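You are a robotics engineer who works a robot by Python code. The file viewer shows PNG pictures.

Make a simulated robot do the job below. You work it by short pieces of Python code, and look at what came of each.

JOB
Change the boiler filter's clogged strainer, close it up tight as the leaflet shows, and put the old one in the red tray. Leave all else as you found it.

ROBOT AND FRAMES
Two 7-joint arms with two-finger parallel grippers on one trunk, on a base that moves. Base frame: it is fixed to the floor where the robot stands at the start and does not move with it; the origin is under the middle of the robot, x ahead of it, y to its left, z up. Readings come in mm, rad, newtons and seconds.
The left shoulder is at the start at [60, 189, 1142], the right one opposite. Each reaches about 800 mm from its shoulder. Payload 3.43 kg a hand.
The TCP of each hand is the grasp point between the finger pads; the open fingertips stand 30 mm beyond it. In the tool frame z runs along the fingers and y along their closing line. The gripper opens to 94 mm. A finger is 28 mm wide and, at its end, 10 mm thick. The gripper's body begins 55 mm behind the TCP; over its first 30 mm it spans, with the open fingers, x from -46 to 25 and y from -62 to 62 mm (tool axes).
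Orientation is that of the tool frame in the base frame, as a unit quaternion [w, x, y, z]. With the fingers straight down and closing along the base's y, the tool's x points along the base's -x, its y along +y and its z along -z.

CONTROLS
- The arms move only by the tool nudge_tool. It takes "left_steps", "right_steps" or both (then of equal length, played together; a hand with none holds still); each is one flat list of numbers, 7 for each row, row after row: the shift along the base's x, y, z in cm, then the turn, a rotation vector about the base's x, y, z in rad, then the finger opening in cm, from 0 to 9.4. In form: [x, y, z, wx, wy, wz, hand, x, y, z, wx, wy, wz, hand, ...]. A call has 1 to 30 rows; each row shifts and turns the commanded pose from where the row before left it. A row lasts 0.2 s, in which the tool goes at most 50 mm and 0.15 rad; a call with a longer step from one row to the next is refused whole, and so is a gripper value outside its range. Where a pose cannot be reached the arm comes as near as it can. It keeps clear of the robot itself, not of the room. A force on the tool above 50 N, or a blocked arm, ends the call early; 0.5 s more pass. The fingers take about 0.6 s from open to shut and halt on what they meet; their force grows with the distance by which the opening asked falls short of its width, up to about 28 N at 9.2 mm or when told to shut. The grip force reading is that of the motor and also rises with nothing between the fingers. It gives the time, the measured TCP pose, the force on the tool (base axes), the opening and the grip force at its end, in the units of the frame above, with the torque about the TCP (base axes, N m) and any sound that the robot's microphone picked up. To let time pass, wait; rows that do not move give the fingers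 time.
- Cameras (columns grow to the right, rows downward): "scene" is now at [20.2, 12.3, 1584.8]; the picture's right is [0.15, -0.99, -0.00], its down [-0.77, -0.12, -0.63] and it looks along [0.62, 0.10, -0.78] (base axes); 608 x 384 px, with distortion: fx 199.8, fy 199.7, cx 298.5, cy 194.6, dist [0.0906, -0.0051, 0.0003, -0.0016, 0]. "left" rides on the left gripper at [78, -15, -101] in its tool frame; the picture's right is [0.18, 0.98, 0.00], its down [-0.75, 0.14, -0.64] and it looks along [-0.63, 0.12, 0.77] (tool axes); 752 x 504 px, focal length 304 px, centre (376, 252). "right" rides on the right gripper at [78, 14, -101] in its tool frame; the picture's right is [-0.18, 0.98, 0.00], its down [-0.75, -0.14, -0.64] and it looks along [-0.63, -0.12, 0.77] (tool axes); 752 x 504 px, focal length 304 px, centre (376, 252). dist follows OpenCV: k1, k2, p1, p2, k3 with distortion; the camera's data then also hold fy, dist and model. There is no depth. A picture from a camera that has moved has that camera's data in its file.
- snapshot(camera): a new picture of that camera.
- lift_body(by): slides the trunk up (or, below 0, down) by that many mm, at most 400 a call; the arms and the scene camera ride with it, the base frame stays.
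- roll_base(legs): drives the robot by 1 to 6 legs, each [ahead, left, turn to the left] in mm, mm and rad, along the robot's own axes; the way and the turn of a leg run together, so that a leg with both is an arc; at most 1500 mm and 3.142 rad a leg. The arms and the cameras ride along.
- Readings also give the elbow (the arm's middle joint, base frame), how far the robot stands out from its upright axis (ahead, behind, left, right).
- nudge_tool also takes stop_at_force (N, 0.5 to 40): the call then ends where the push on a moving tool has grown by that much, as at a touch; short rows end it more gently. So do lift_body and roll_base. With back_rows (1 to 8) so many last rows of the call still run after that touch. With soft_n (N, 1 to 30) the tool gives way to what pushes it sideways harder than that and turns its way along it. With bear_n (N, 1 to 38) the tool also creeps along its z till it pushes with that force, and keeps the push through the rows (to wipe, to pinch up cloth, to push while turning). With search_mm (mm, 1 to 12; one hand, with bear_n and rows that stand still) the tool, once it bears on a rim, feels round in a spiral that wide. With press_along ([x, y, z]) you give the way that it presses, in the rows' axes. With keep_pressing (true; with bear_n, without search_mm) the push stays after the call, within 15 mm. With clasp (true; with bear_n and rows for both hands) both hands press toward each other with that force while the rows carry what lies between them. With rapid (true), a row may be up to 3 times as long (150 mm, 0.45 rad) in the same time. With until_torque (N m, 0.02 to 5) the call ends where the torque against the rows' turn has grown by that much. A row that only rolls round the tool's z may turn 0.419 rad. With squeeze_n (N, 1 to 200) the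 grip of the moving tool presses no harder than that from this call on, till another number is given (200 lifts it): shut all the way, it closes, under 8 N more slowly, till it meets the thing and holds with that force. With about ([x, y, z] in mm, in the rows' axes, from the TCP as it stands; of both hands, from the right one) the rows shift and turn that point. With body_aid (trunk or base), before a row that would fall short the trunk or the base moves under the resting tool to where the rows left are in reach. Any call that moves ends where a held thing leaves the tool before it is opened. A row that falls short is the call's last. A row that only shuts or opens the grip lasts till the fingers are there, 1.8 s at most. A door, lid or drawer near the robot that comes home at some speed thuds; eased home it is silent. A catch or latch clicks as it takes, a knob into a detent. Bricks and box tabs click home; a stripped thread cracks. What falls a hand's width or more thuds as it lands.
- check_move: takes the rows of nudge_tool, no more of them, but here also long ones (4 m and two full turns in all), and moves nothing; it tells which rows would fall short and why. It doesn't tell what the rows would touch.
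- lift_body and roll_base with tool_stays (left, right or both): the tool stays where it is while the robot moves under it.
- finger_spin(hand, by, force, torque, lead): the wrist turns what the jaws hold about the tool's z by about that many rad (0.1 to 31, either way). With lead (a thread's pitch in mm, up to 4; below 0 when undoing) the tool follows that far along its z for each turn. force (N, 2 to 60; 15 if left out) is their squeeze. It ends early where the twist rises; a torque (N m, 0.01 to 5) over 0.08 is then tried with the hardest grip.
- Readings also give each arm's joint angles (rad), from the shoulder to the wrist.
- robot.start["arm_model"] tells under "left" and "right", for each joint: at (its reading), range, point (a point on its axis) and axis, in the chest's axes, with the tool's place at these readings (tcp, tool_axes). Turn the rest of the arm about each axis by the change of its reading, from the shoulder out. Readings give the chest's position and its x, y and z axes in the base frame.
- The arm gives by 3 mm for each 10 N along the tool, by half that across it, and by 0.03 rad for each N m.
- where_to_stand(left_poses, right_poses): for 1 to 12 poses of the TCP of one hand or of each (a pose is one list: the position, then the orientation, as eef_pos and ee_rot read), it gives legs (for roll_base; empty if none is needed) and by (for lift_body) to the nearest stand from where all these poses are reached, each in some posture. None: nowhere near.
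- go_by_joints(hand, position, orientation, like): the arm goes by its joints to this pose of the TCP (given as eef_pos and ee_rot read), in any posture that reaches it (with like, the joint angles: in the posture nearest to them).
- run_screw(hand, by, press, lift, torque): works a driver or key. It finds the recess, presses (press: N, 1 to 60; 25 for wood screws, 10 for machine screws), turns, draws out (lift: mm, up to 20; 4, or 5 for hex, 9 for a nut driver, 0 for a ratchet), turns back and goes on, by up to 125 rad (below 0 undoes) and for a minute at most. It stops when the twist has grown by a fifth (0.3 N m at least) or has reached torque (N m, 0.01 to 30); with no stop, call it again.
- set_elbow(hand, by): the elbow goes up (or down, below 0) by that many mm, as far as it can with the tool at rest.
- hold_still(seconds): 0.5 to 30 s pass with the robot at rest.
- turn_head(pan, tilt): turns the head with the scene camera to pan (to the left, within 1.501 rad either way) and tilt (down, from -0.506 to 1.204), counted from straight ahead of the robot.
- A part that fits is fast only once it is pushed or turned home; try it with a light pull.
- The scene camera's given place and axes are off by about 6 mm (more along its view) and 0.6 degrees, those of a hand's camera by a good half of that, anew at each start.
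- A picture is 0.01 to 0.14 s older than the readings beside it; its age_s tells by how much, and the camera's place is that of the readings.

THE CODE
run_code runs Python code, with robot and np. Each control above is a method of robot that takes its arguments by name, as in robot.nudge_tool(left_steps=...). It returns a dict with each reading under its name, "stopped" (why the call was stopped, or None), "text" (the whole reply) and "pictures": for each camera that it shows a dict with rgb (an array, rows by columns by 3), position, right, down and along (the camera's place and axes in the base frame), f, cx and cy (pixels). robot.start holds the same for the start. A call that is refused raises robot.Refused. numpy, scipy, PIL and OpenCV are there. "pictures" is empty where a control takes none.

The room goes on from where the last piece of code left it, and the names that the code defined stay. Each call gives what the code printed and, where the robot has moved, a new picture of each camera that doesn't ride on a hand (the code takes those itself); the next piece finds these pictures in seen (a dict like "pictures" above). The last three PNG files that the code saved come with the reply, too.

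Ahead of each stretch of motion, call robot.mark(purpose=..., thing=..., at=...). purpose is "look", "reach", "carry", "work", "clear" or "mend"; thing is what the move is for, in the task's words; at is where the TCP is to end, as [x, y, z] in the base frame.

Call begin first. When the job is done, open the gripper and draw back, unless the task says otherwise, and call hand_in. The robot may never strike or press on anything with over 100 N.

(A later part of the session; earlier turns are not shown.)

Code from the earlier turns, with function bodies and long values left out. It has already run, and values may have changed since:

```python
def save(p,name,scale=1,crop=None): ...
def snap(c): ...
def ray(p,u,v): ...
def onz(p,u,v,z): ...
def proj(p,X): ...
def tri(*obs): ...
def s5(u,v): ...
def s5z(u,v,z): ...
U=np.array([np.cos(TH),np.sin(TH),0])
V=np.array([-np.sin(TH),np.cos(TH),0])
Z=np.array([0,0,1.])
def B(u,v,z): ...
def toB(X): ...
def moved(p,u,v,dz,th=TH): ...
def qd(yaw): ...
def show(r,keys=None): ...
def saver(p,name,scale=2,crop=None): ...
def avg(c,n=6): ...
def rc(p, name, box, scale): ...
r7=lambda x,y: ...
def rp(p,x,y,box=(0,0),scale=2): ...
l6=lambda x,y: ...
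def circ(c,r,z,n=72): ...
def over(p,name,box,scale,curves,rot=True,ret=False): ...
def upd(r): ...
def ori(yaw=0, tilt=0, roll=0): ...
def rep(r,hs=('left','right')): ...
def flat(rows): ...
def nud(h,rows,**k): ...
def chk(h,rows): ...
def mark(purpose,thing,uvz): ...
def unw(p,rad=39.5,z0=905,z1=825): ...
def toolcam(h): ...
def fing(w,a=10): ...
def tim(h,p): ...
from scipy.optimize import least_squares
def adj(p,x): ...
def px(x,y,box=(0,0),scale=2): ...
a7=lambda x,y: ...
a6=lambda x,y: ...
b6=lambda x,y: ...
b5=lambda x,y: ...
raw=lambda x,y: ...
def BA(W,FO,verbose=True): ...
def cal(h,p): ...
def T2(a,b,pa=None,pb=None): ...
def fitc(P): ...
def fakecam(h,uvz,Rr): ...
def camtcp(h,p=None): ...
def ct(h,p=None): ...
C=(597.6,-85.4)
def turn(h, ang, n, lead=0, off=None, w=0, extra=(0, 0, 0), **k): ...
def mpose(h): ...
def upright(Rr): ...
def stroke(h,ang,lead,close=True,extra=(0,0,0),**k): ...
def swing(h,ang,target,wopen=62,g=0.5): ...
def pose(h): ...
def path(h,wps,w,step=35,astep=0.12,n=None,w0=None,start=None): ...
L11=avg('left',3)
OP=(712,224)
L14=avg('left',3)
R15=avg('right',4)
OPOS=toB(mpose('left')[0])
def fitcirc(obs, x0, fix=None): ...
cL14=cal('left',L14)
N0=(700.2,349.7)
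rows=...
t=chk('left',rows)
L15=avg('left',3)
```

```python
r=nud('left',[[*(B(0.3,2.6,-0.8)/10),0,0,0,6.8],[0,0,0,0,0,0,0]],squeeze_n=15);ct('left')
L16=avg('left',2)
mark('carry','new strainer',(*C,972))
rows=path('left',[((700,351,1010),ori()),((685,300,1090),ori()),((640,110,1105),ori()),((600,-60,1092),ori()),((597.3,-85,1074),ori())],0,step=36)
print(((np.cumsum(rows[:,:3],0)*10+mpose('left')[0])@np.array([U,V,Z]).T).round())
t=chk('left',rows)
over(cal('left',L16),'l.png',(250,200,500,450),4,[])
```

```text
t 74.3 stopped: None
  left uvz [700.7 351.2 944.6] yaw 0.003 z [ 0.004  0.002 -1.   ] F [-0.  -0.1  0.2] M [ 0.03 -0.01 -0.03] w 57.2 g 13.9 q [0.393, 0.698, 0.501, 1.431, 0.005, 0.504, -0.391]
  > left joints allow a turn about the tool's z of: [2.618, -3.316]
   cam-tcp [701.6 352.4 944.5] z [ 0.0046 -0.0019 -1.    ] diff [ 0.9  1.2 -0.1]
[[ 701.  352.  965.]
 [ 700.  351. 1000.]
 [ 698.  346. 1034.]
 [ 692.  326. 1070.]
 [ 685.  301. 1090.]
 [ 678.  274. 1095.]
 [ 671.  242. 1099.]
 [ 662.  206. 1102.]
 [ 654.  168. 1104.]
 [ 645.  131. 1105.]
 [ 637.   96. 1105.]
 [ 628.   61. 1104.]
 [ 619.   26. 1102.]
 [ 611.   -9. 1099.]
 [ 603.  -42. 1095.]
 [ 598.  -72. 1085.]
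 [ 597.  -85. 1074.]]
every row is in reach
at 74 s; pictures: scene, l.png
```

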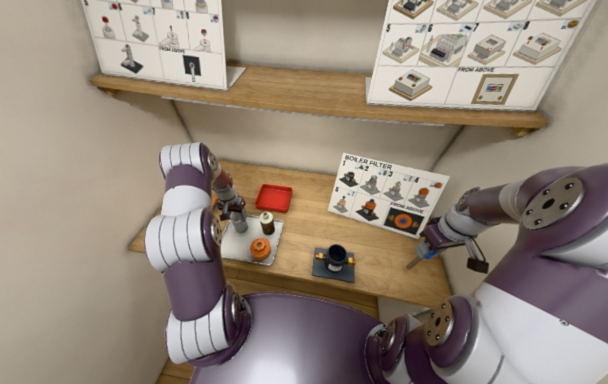

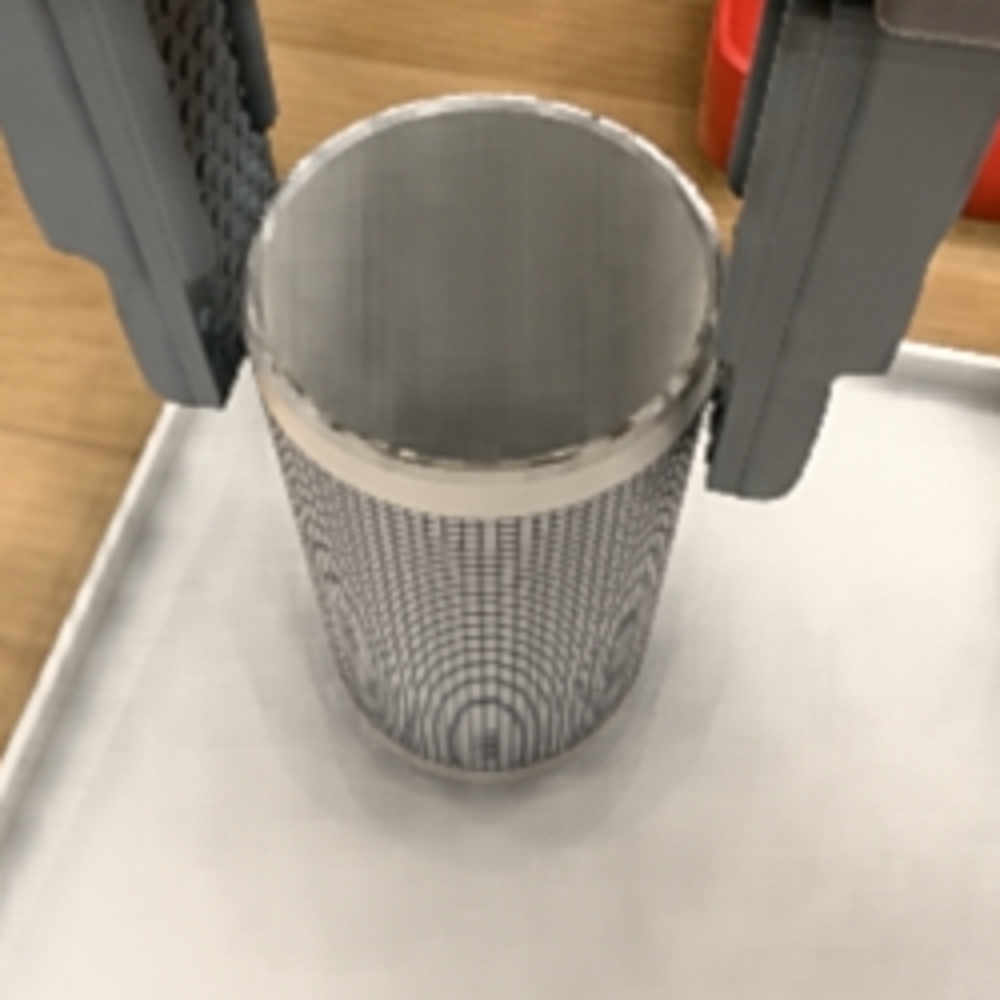

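```python
r=nud('left',rows);ct('left')
L17=avg('left',4);R16=avg('right',4)
p=toB(mpose('left')[0]);zb=p[2]-123.5
cv=[circ(C,36.5,939),circ(C,33.5,939),circ(C,28,zb)]
over(cal('left',L17),'l.png',(290,280,460,470),6,cv)
over(cal('right',R16),'r.png',(70,260,230,390),8,cv)
```

```text
t 78.2 stopped: None
  left uvz [ 595.8  -86.7 1076.5] yaw -0.005 z [ 0.  0. -1.] F [-0.3 -0.2 -0.2] M [ 0.01 -0.    0.03] w 57.2 g 14.2 q [-0.757, 0.36, 0.431, 1.616, 0.002, 0.737, 0.75]
  > left joints allow a turn about the tool's z of: [3.665, -2.269]
   cam-tcp [ 596.2  -85.9 1076.7] z [-0.0014 -0.0006 -1.    ] diff [0.5 0.9 0.2]
at 78 s; pictures: scene, l.png, r.png
```

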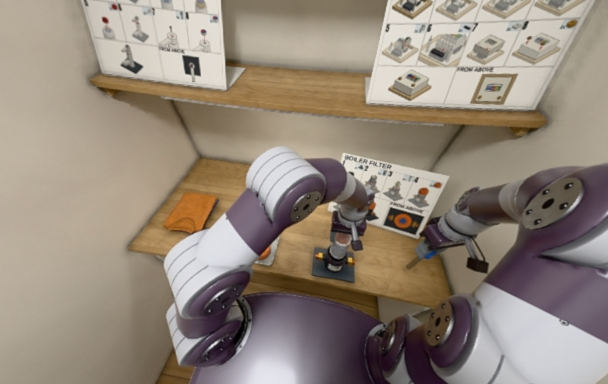

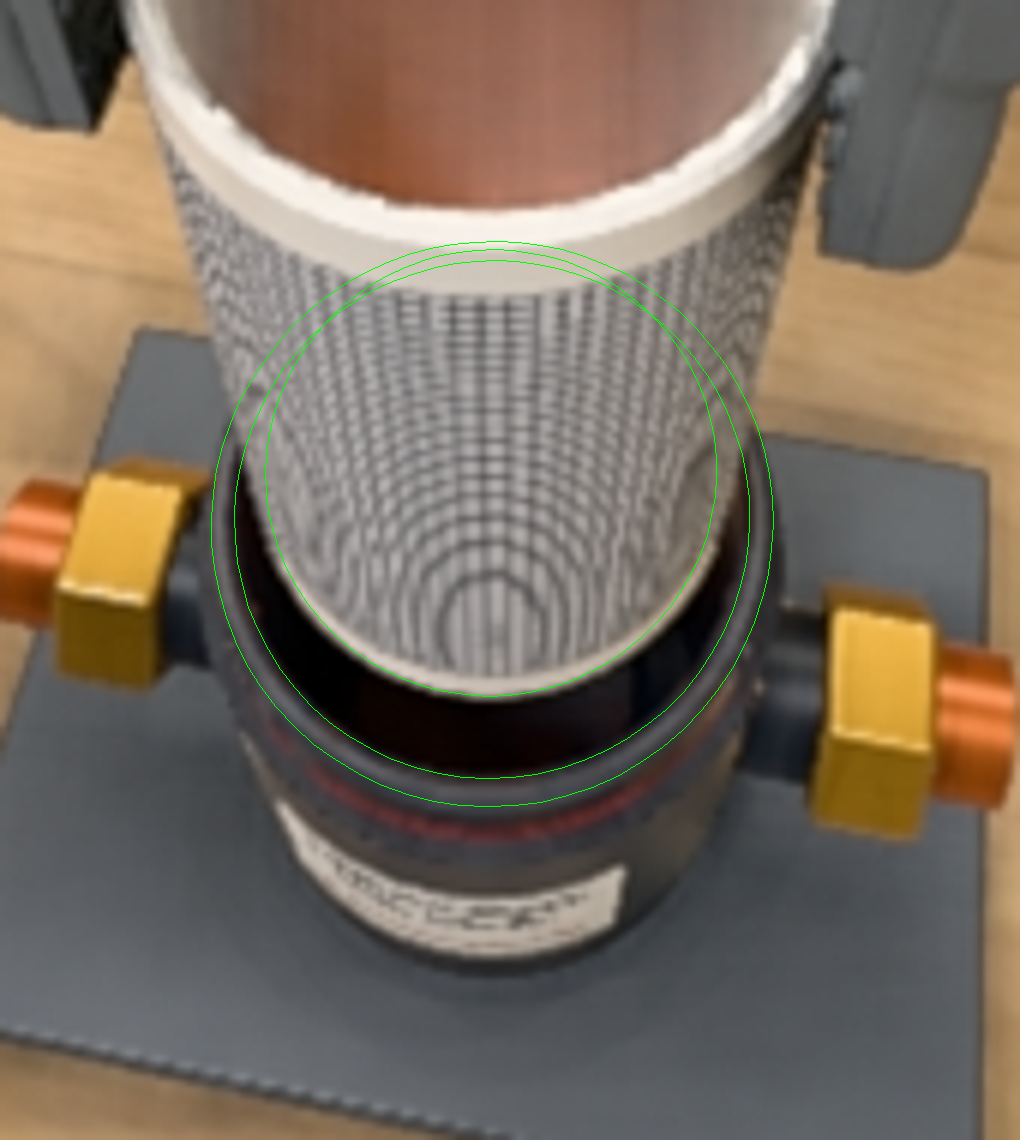

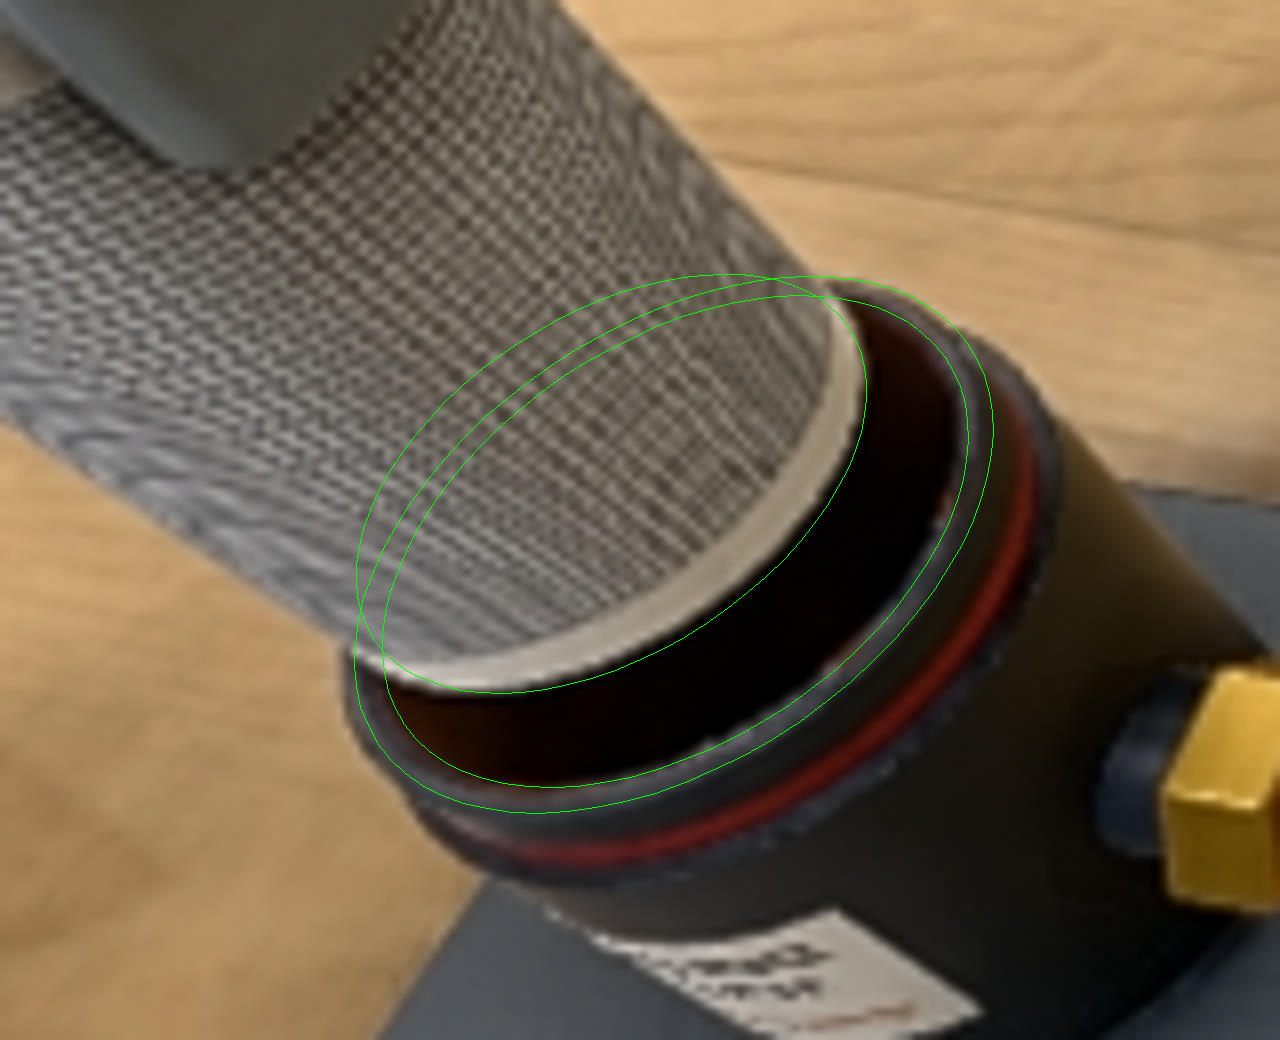

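```python
d=B(0.3,0.9,0)/10
r=nud('left',[[d[0],d[1],-0.8,0,0,0,0]]+[[0,0,-z,0,0,0,0] for z in (1.4,1.6,1.6,1.4,0.8)]);ct('left')
r=nud('left',[[0,0,-0.4,0,0,0,0]]*8,stop_at_force=4);ct('left')
L18=avg('left',3);R17=avg('right',4)
over(cal('left',L18),'l.png',(250,200,500,450),4,[circ(C,36.5,939),circ(C,28.5,959)])
over(cal('right',R17),'r.png',(70,260,230,390),8,[circ(C,36.5,939),circ(C,28.5,959)])
```

```text
t 79.9 stopped: None
  left uvz [ 597.5  -85.5 1000. ] yaw -0.005 z [ 0.  0. -1.] F [ 0.4 -0.1 -0.3] M [ 0.   -0.03  0.01] w 57.2 g 13.4 q [-0.754, 0.497, 0.515, 1.58, 0.002, 0.55, 0.747]
  > left joints allow a turn about the tool's z of: [3.665, -2.269]
   cam-tcp [596.6 -85.9 999.7] z [ 0.0007  0.0007 -1.    ] diff [-0.9 -0.4 -0.3]
t 82.1 stopped: stopped in row 8 (left hand): the force on the tool changed by as much as was asked; the commanded pose now lies on the row's line, as far along as the tool got
  left uvz [596.7 -84.8 971.4] yaw -0.007 z [-0.006 -0.001 -1.   ] F [-0.6 -0.1  0.2] M [-0.03  0.01  0.  ] w 57.2 g 13.6 q [-0.75, 0.559, 0.541, 1.552, 0.009, 0.492, 0.74]
  > left joints allow a turn about the tool's z of: [3.665, -2.269]
  > stopped in row 8 (left hand): the force on the tool changed by as much as was asked; the commanded pose now lies on the row's line, as far along as the tool got
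   cam-tcp [597.5 -84.8 971.6] z [-0.0041 -0.0004 -1.    ] diff [ 0.8 -0.   0.2]
at 82 s; pictures: scene, l.png, r.png
```

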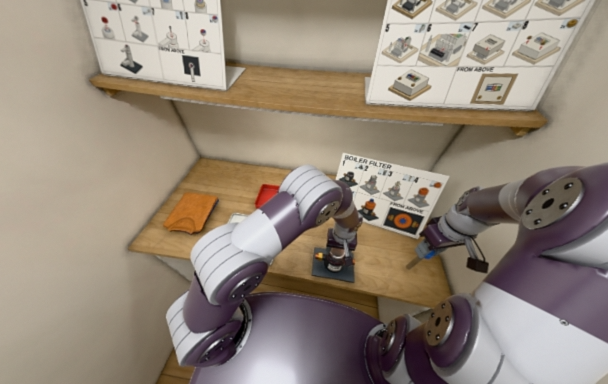

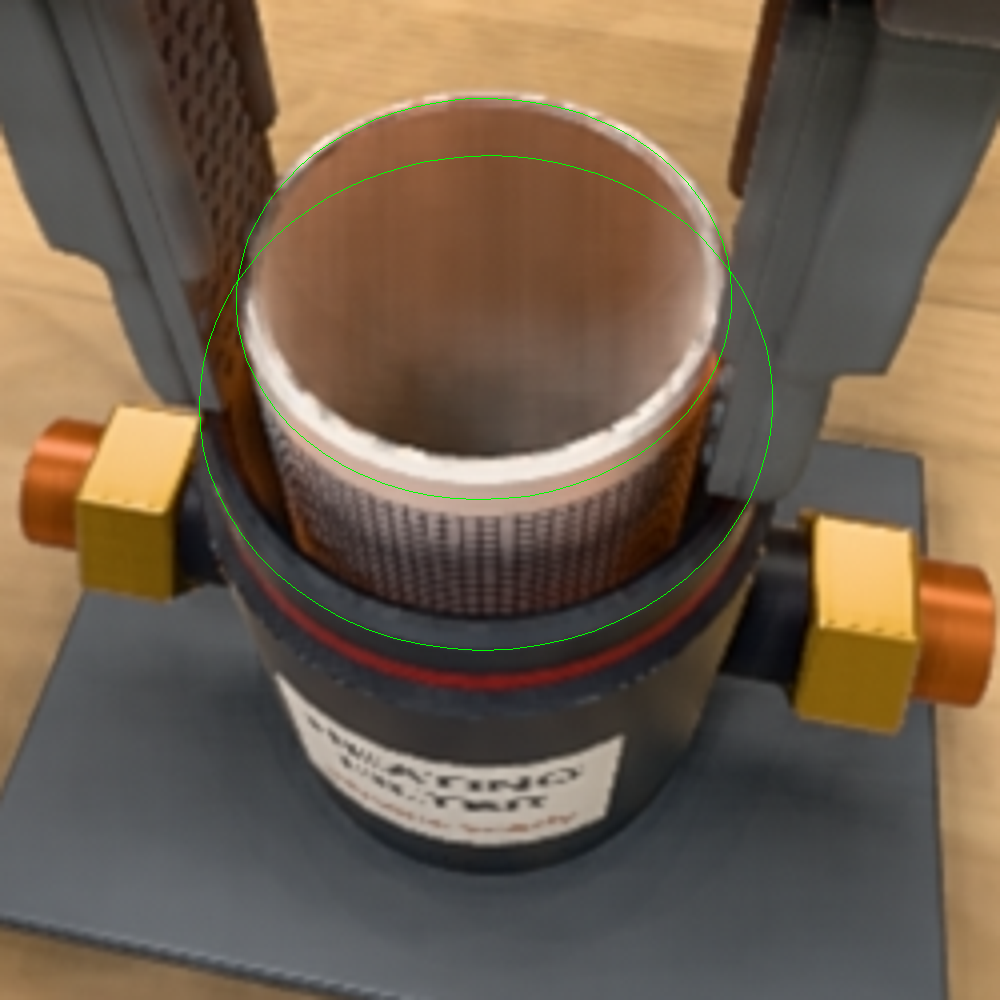

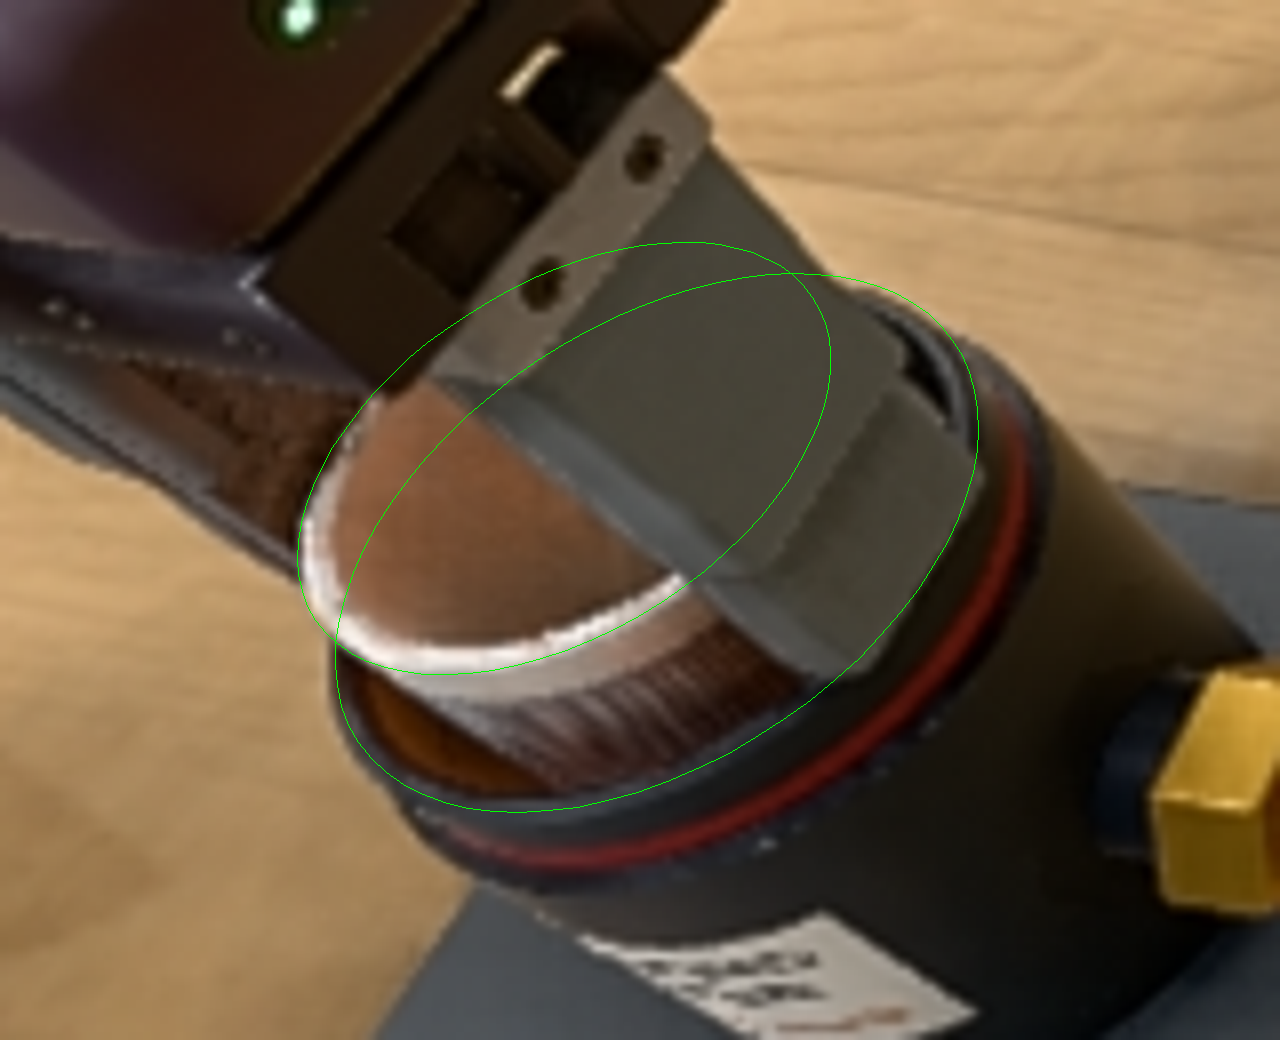

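```python
from scipy.ndimage import map_coordinates,gaussian_filter
def edges(p,c,r,z,angs,pol,span=3,chan=None):
    g=p['rgb'].astype(float);g=np.log(g.mean(2)+15) if chan is None else chan(g)
    g=gaussian_filter(g,0.6);out=[]
    for a in angs:
        rs=np.linspace(r-span,r+span,61)
        P=np.array([proj(p,B(c[0]+q*np.cos(a),c[1]+q*np.sin(a),z)) for q in rs])
        s=map_coordinates(g,[P[:,1]-.5,P[:,0]-.5],order=3,prefilter=False)
        i=np.argmax(pol*np.gradient(s));out.append(P[i])
    return out
cL18=cal('left',L18);cR17=cal('right',R17);cR15=cal('right',R15)
def gam(p,g=0.6): q=dict(p);q['rgb']=(255*(p['rgb']/255.)**g).astype('uint8');return q
def pts3(p,pts,z): return [[onz(p,*uv,z),onz(p,uv[0]+.3,uv[1]+.3,z)] for uv in pts]
D=np.radians
e_neck_L=edges(cL18,C,33,939,D(np.arange(125,236,10)),1,2.5)
e_str_L=edges(cL18,(598.5,-85),28,959,D(np.r_[-70:71:10]),-1,2.5)
e_stri_L=edges(cL18,(598.5,-85),25.5,959,D(np.r_[130:231:10]),1,2.5)
e_neck_R=edges(cal('right',R15),C,36.5,939,D(np.r_[-10:150:10]),1,2.5)
print('neck outer R15',fitcirc([(cR15,e_neck_R)],(*C,939,36.5),{2:939}))
print('neck inner L',fitcirc([(cL18,e_neck_L)],(*C,939,33),{2:939}))
print('strainer far outer L',fitcirc([(cL18,e_str_L)],(*C,959,28),{2:959}))
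print('strainer near inner L',fitcirc([(cL18,e_stri_L)],(*C,959,26),{2:959}))
over(gam(cL18),'l.png',(285,210,460,390),7,[circ(C,36.5,939),circ(C,33,939),circ(C,28,959),circ(C,25.5,959)])
over(gam(cal('left',L11)),'s.png',(285,210,460,390),7,[circ(C,36.5,939),circ(C,33,939),circ(C,28,959)])
```

```text
neck outer R15 (array([595.8, -86.8, 939. ,  36.7]), np.float64(0.53))
neck inner L (array([600.2, -85.1, 939. ,  35.8]), np.float64(0.73))
strainer far outer L (array([597.7, -84.9, 959. ,  30. ]), np.float64(0.77))
strainer near inner L (array([600.3, -85. , 959. ,  26.5]), np.float64(0.42))
at 82 s; pictures: l.png, s.png
```

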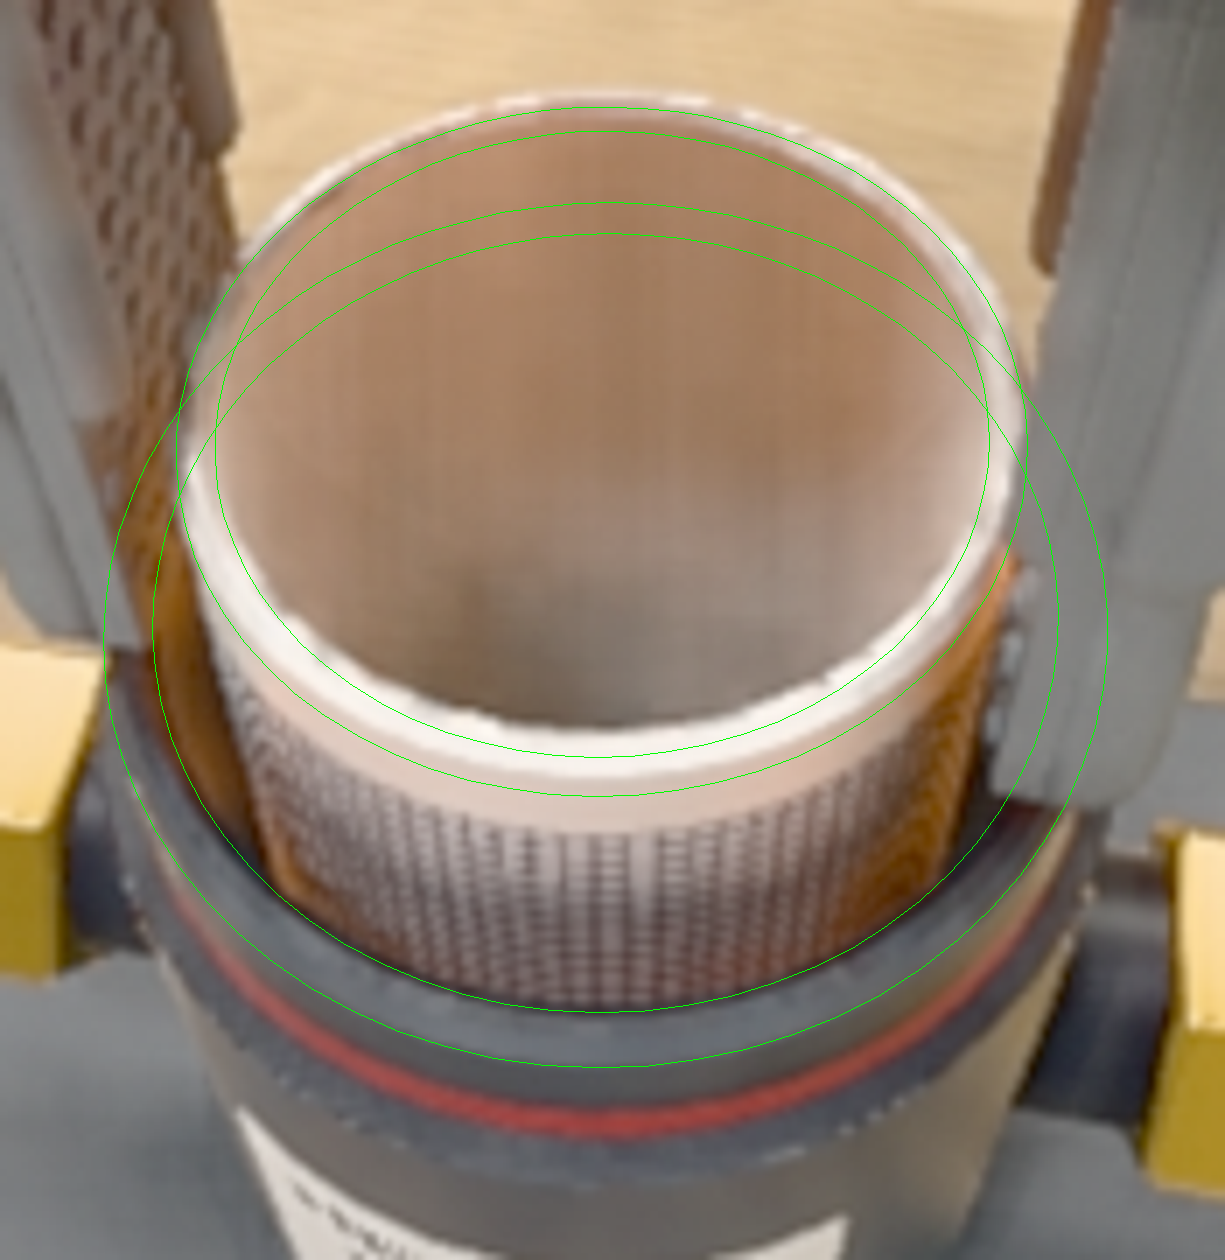

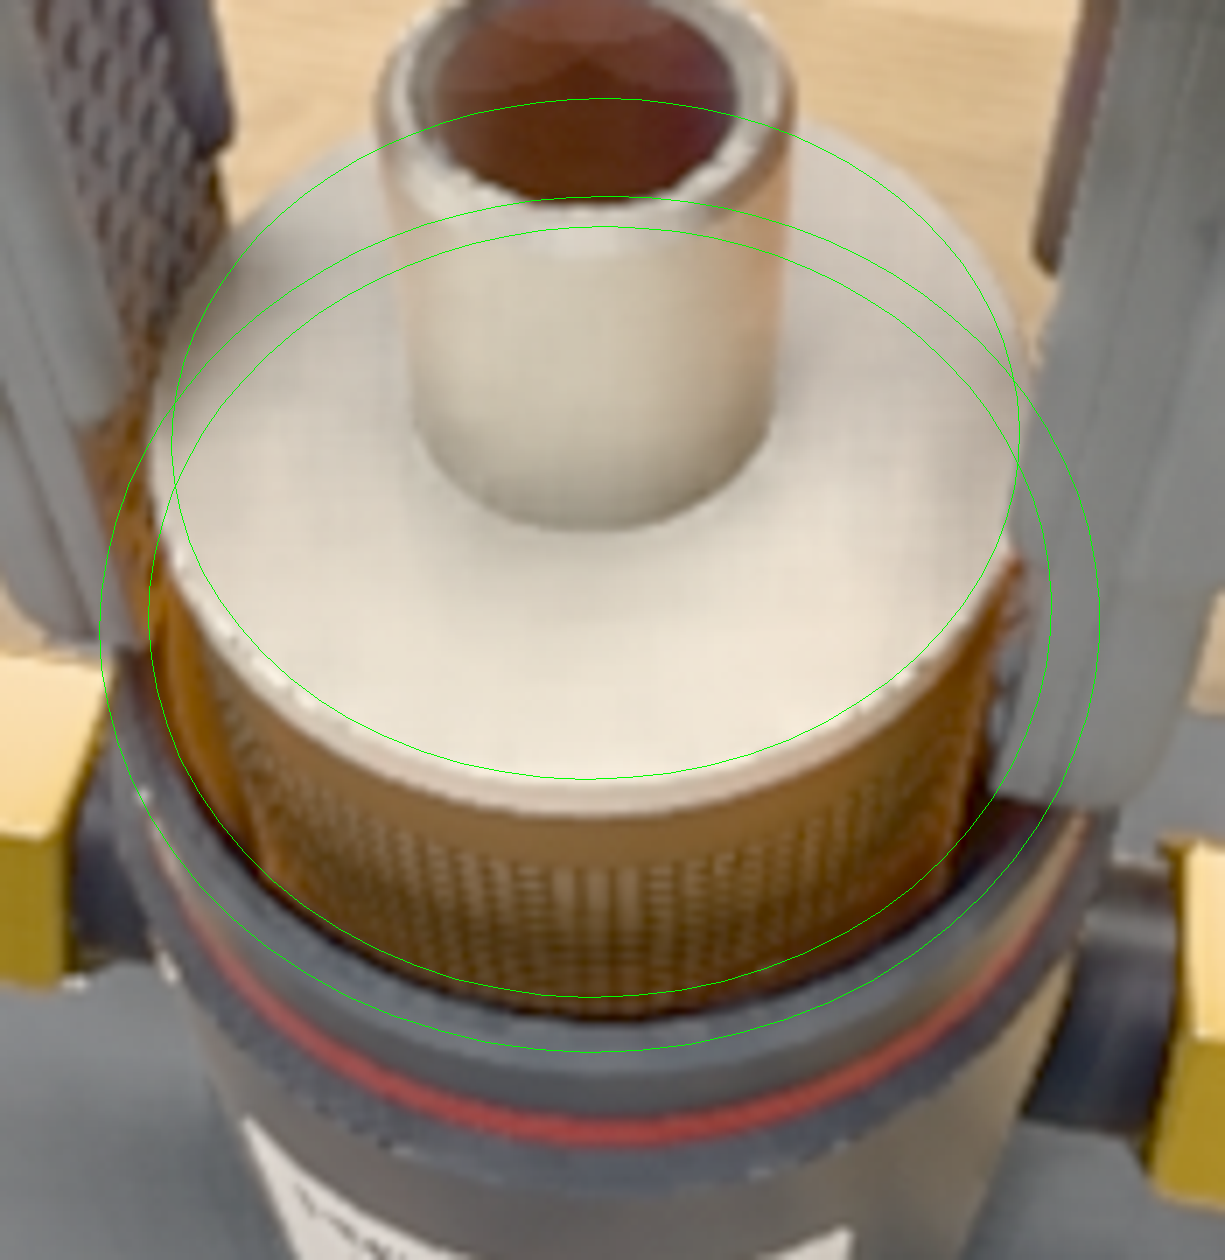

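```python
r=nud('left',[[*(B(-1.4,-0.1,0)/10),0,0,0,0],[0,0,0,0,0,0,0]])
mark('clear','new strainer',(597,-85,1005))
r=nud('left',[[0,0,0,0,0,0,7.2]])
L19=avg('left',3)
mark('reach','sleeve',(712,223,985))
rows=path('left',[((598,-84,1005),ori()),((630,0,1030),ori()),((700,190,1025),ori()),((711.5,223.3,1000),ori())],72)
n=len(rows);rows[:,6]=np.interp(np.arange(n),[2,n-3],[7.2,4.4])
t=chk('left',rows)
if 'every row' in t:
    r=nud('left',rows);ct('left')
L20=avg('left',3);R18=avg('right',5)
over(gam(cal('left',L19)),'s.png',(285,210,460,390),6,[circ(C,36.5,939),circ(C,33,939),circ(C,28,959),circ(C,25.5,959)])
SP=(711.5,223.3)
over(cal('left',L20),'l.png',(250,200,500,450),4,[circ(SP,12,961.6),circ(SP,29,935.6)])
over(cal('right',R18),'r.png',(70,260,230,390),8,[circ(C,36.5,939),circ(C,28,959)])
```

```text
t 83.7 stopped: None
  left uvz [596.  -83.5 971.3] yaw -0.005 z [-0.002 -0.002 -1.   ] F [ 0.4 -0.6 -0.8] M [-0.2  -0.07  0.04] w 57.2 g 14.3 q [-0.75, 0.553, 0.545, 1.559, 0.009, 0.482, 0.74]
  > left joints allow a turn about the tool's z of: [3.665, -2.269]
t 84.3 stopped: None
  left uvz [596.4 -83.6 971.4] yaw -0.005 z [-0.002 -0.004 -1.   ] F [-0.1  0.4 -0.4] M [ 0.02 -0.    0.01] w 72.4 g 0.1 q [-0.75, 0.55, 0.546, 1.562, 0.01, 0.48, 0.737]
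  > left joints allow a turn about the tool's z of: [3.665, -2.269]
every row is in reach
t 87.2 stopped: None
  left uvz [ 711.1  222.4 1000.9] yaw -0.003 z [ 0.     0.004 -1.   ] F [-0.2 -0.1 -0.2] M [-0.04 -0.   -0.02] w 43.9 g 0.1 q [0.084, 0.51, 0.506, 1.553, -0.005, 0.571, -0.079]
  > left joints allow a turn about the tool's z of: [2.793, -2.967]
   cam-tcp [ 710.2  223.6 1001.4] z [-0.0019  0.0054 -1.    ] diff [-0.9  1.2  0.5]
at 87 s; pictures: scene, s.png, l.png, r.png
```

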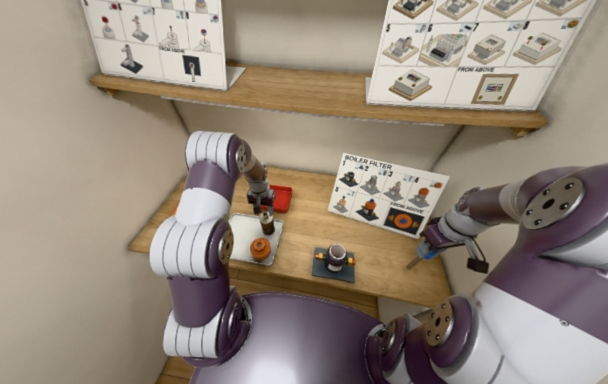

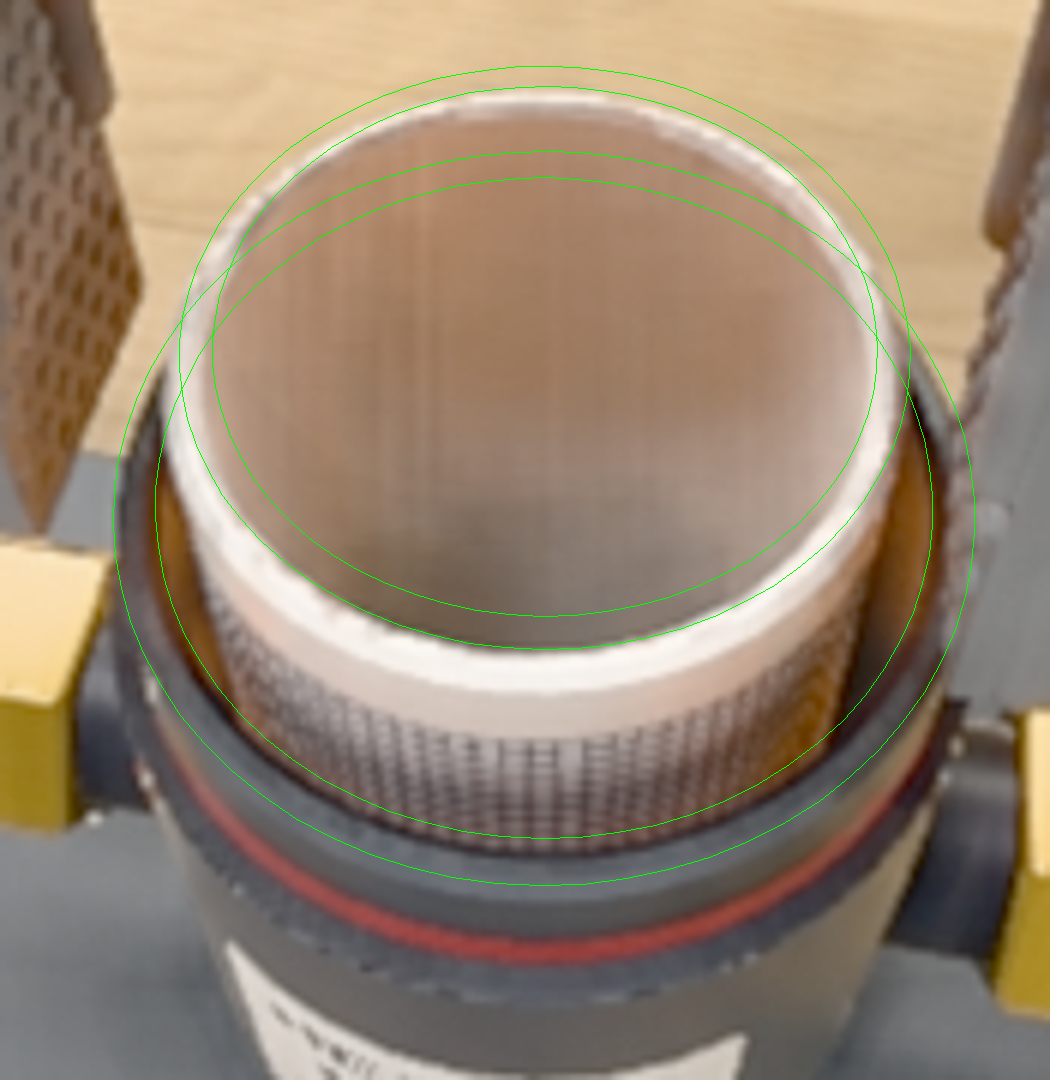

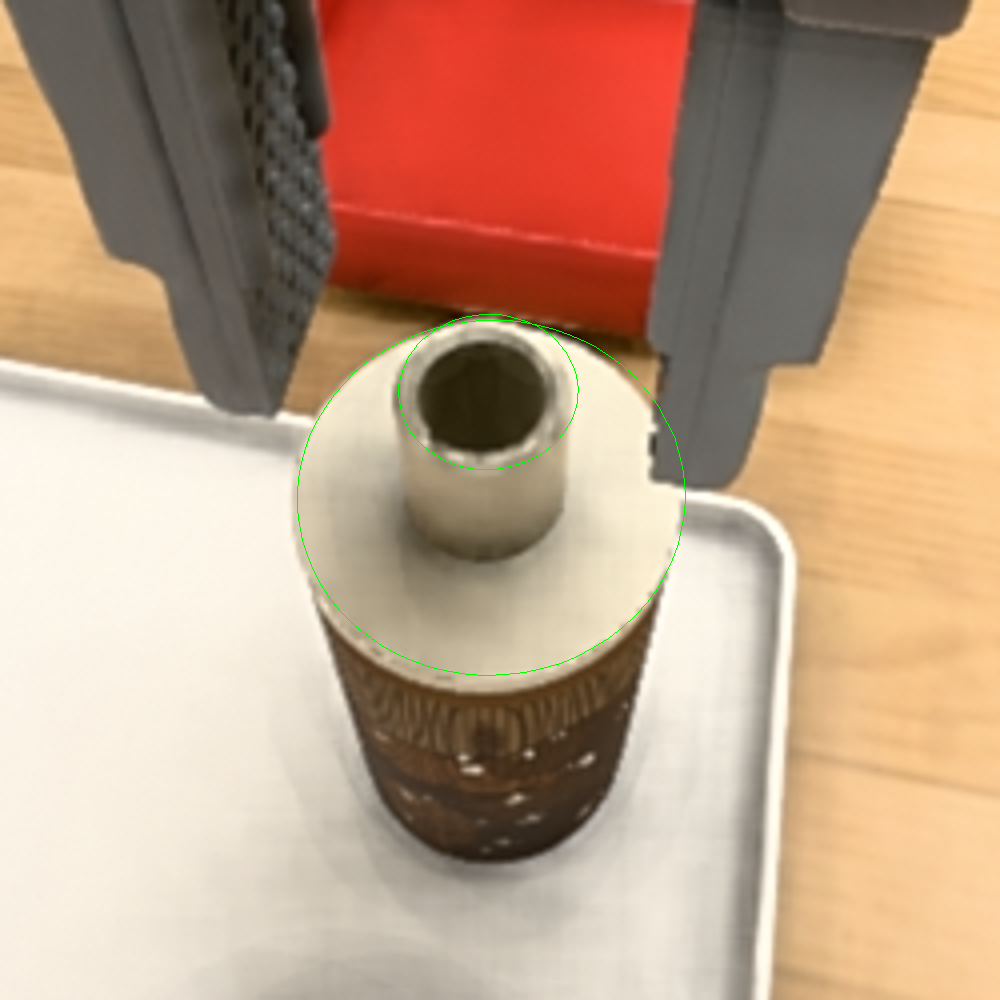

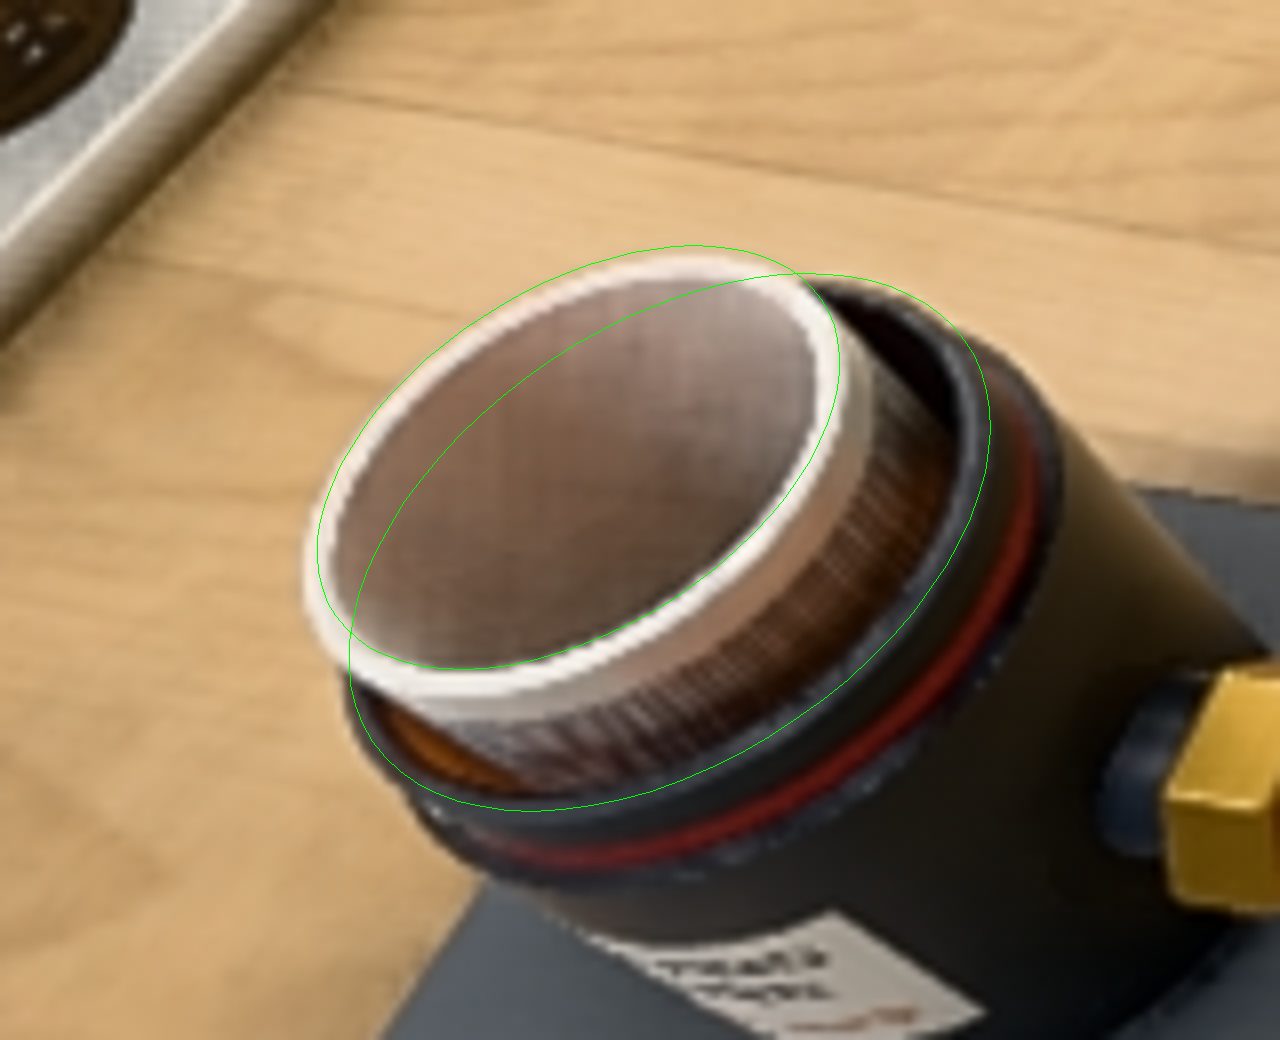

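```python
mark('reach','sleeve',(711,223.7,969))
rows=path('left',[((711.2,223.6,969),ori())],38,step=16,w0=44)
r=nud('left',np.vstack([rows,[0,0,0,0,0,0,0]]),squeeze_n=20);ct('left')
SLP=toB(mpose('left')[0])
mark('carry','sleeve',(711,223.7,1085))
r=nud('left',[[0,0,0.5,0,0,0,0]]*3,stop_at_force=6);ct('left')
L21=avg('left',3);R19=avg('right',4)
over(cal('left',L21),'l.png',(250,200,500,450),4,[])
over(cal('right',R19),'r.png',(0,170,160,330),7,[])
```

```text
t 89.6 stopped: None
  left uvz [713.  224.  969.4] yaw 0.003 z [-0.004  0.    -1.   ] F [-0.2  0.1  0. ] M [0.03 0.   0.01] w 22.8 g 17.8 q [0.086, 0.585, 0.532, 1.517, 0.0, 0.51, -0.079]
  > left joints allow a turn about the tool's z of: [2.793, -2.967]
   cam-tcp [712.7 224.1 968.8] z [-0.0008  0.0006 -1.    ] diff [-0.3  0.1 -0.6]
t 90.6 stopped: None
  left uvz [713.4 223.3 984.1] yaw 0.003 z [-0.004  0.    -1.   ] F [-0.4 -1.  -0.2] M [-0.01 -0.02  0.  ] w 22.8 g 18.2 q [0.084, 0.55, 0.52, 1.534, 0.0, 0.538, -0.079]
  > left joints allow a turn about the tool's z of: [2.793, -2.967]
   cam-tcp [710.9 223.1 984. ] z [-0.0015  0.001  -1.    ] diff [-2.5 -0.3 -0.1]
at 91 s; pictures: scene, l.png, r.png
```

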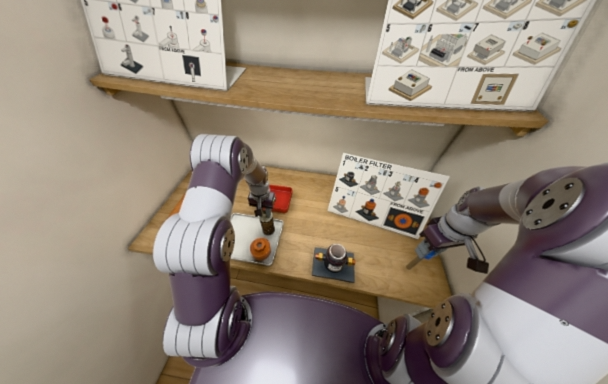

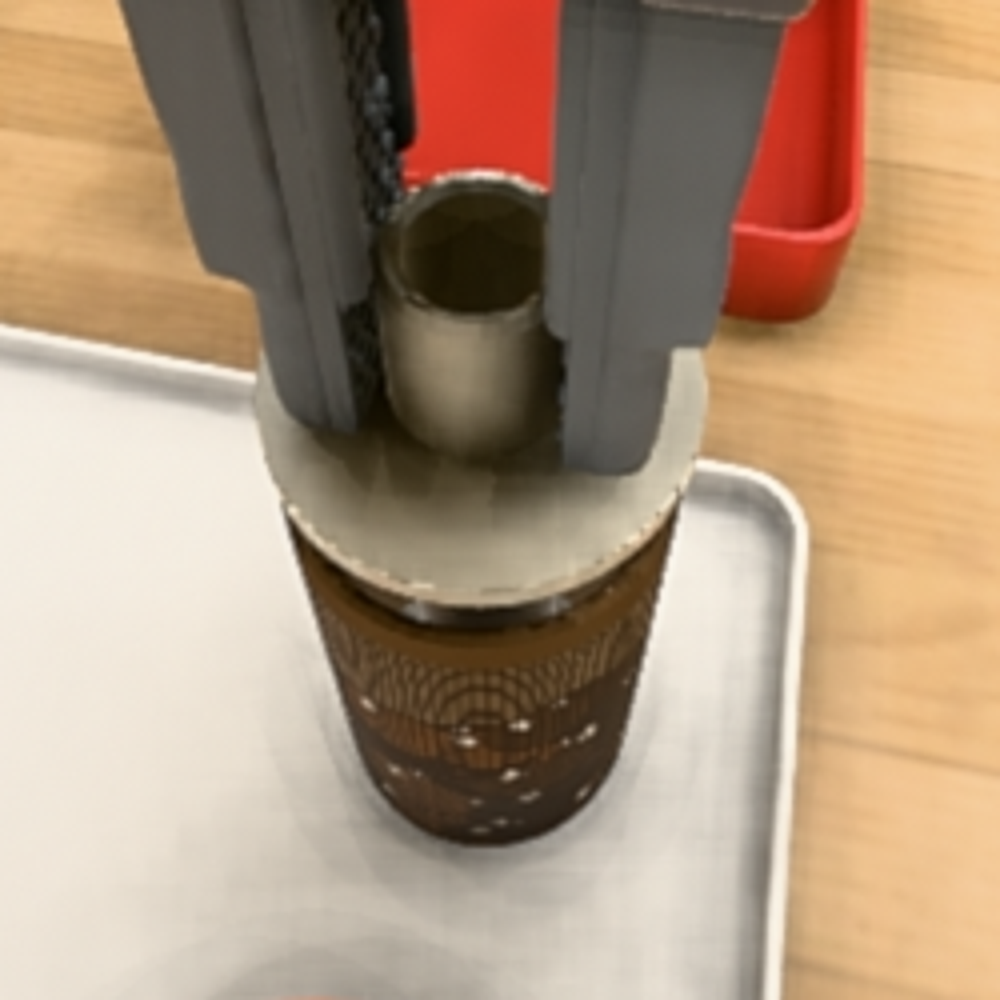

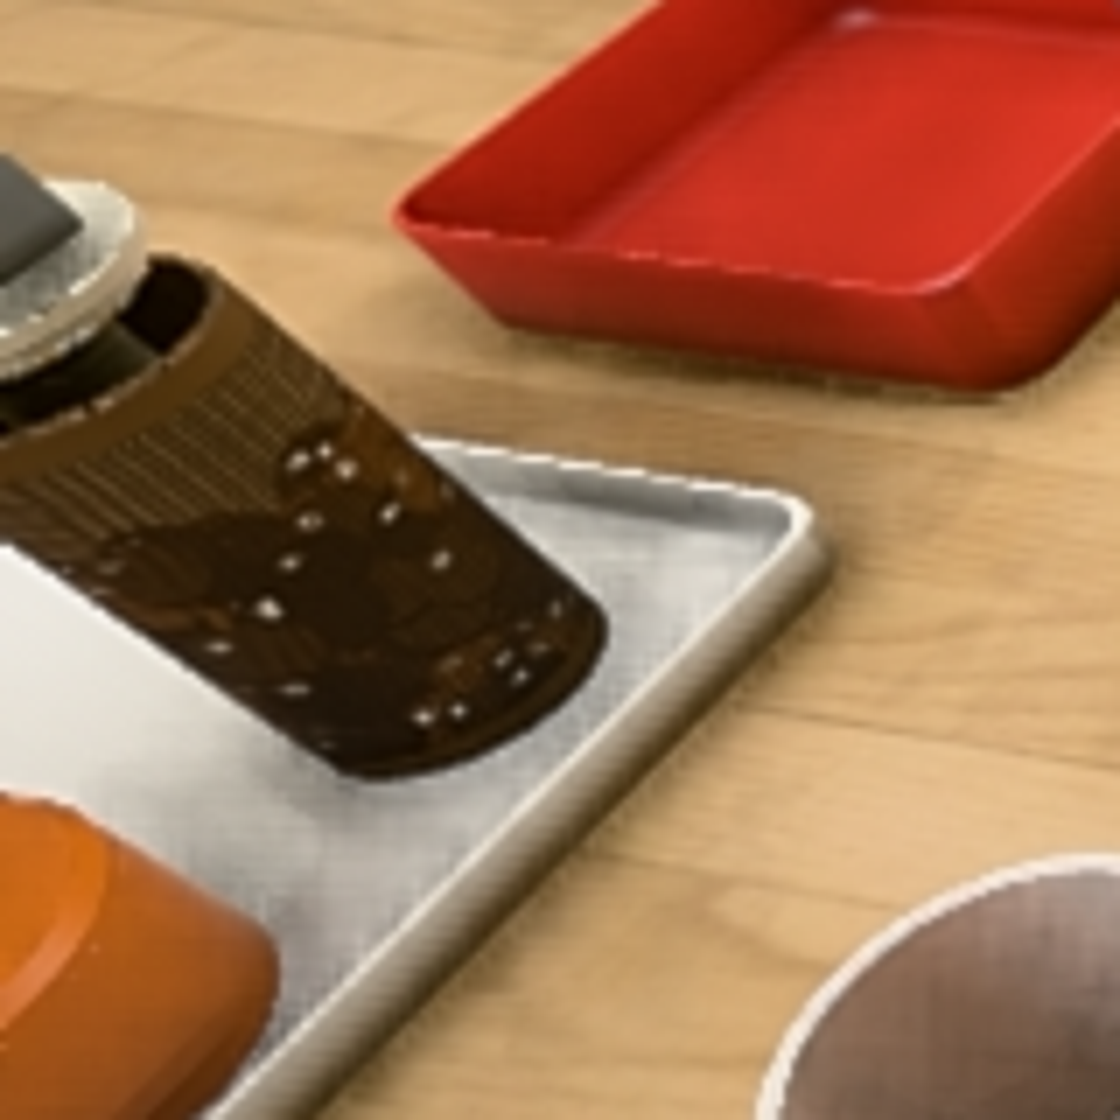

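```python
rows=np.array([[0,0,d,0,0,0,0] for d in (1.2,2.4,2.8,2.6,1.6)])
chk('left',rows)
r=nud('left',rows);ct('left')
L22=avg('left',3);R20=avg('right',4)
p=toB(mpose('left')[0])
cv=[circ(p[:2],11.5,p[2]-z) for z in (120,130,140)]+[circ(SP,28.5,932)]
over(cal('left',L22),'l.png',(250,200,500,450),4,cv)
over(cal('right',R20),'r.png',(0,120,160,330),6,cv)
```

```text
every row is in reach
t 92.8 stopped: None
  left uvz [ 710.7  222.9 1087.9] yaw 0.003 z [-0.004  0.    -1.   ] F [ 0.1 -0.2 -0.1] M [-0.01  0.   -0.02] w 22.8 g 17.6 q [0.084, 0.358, 0.415, 1.588, 0.0, 0.782, -0.079]
  > left joints allow a turn about the tool's z of: [2.793, -2.967]
   cam-tcp [ 709.4  222.9 1087.6] z [-0.0001 -0.0004 -1.    ] diff [-1.3  0.  -0.3]
at 93 s; pictures: scene, l.png, r.png
```

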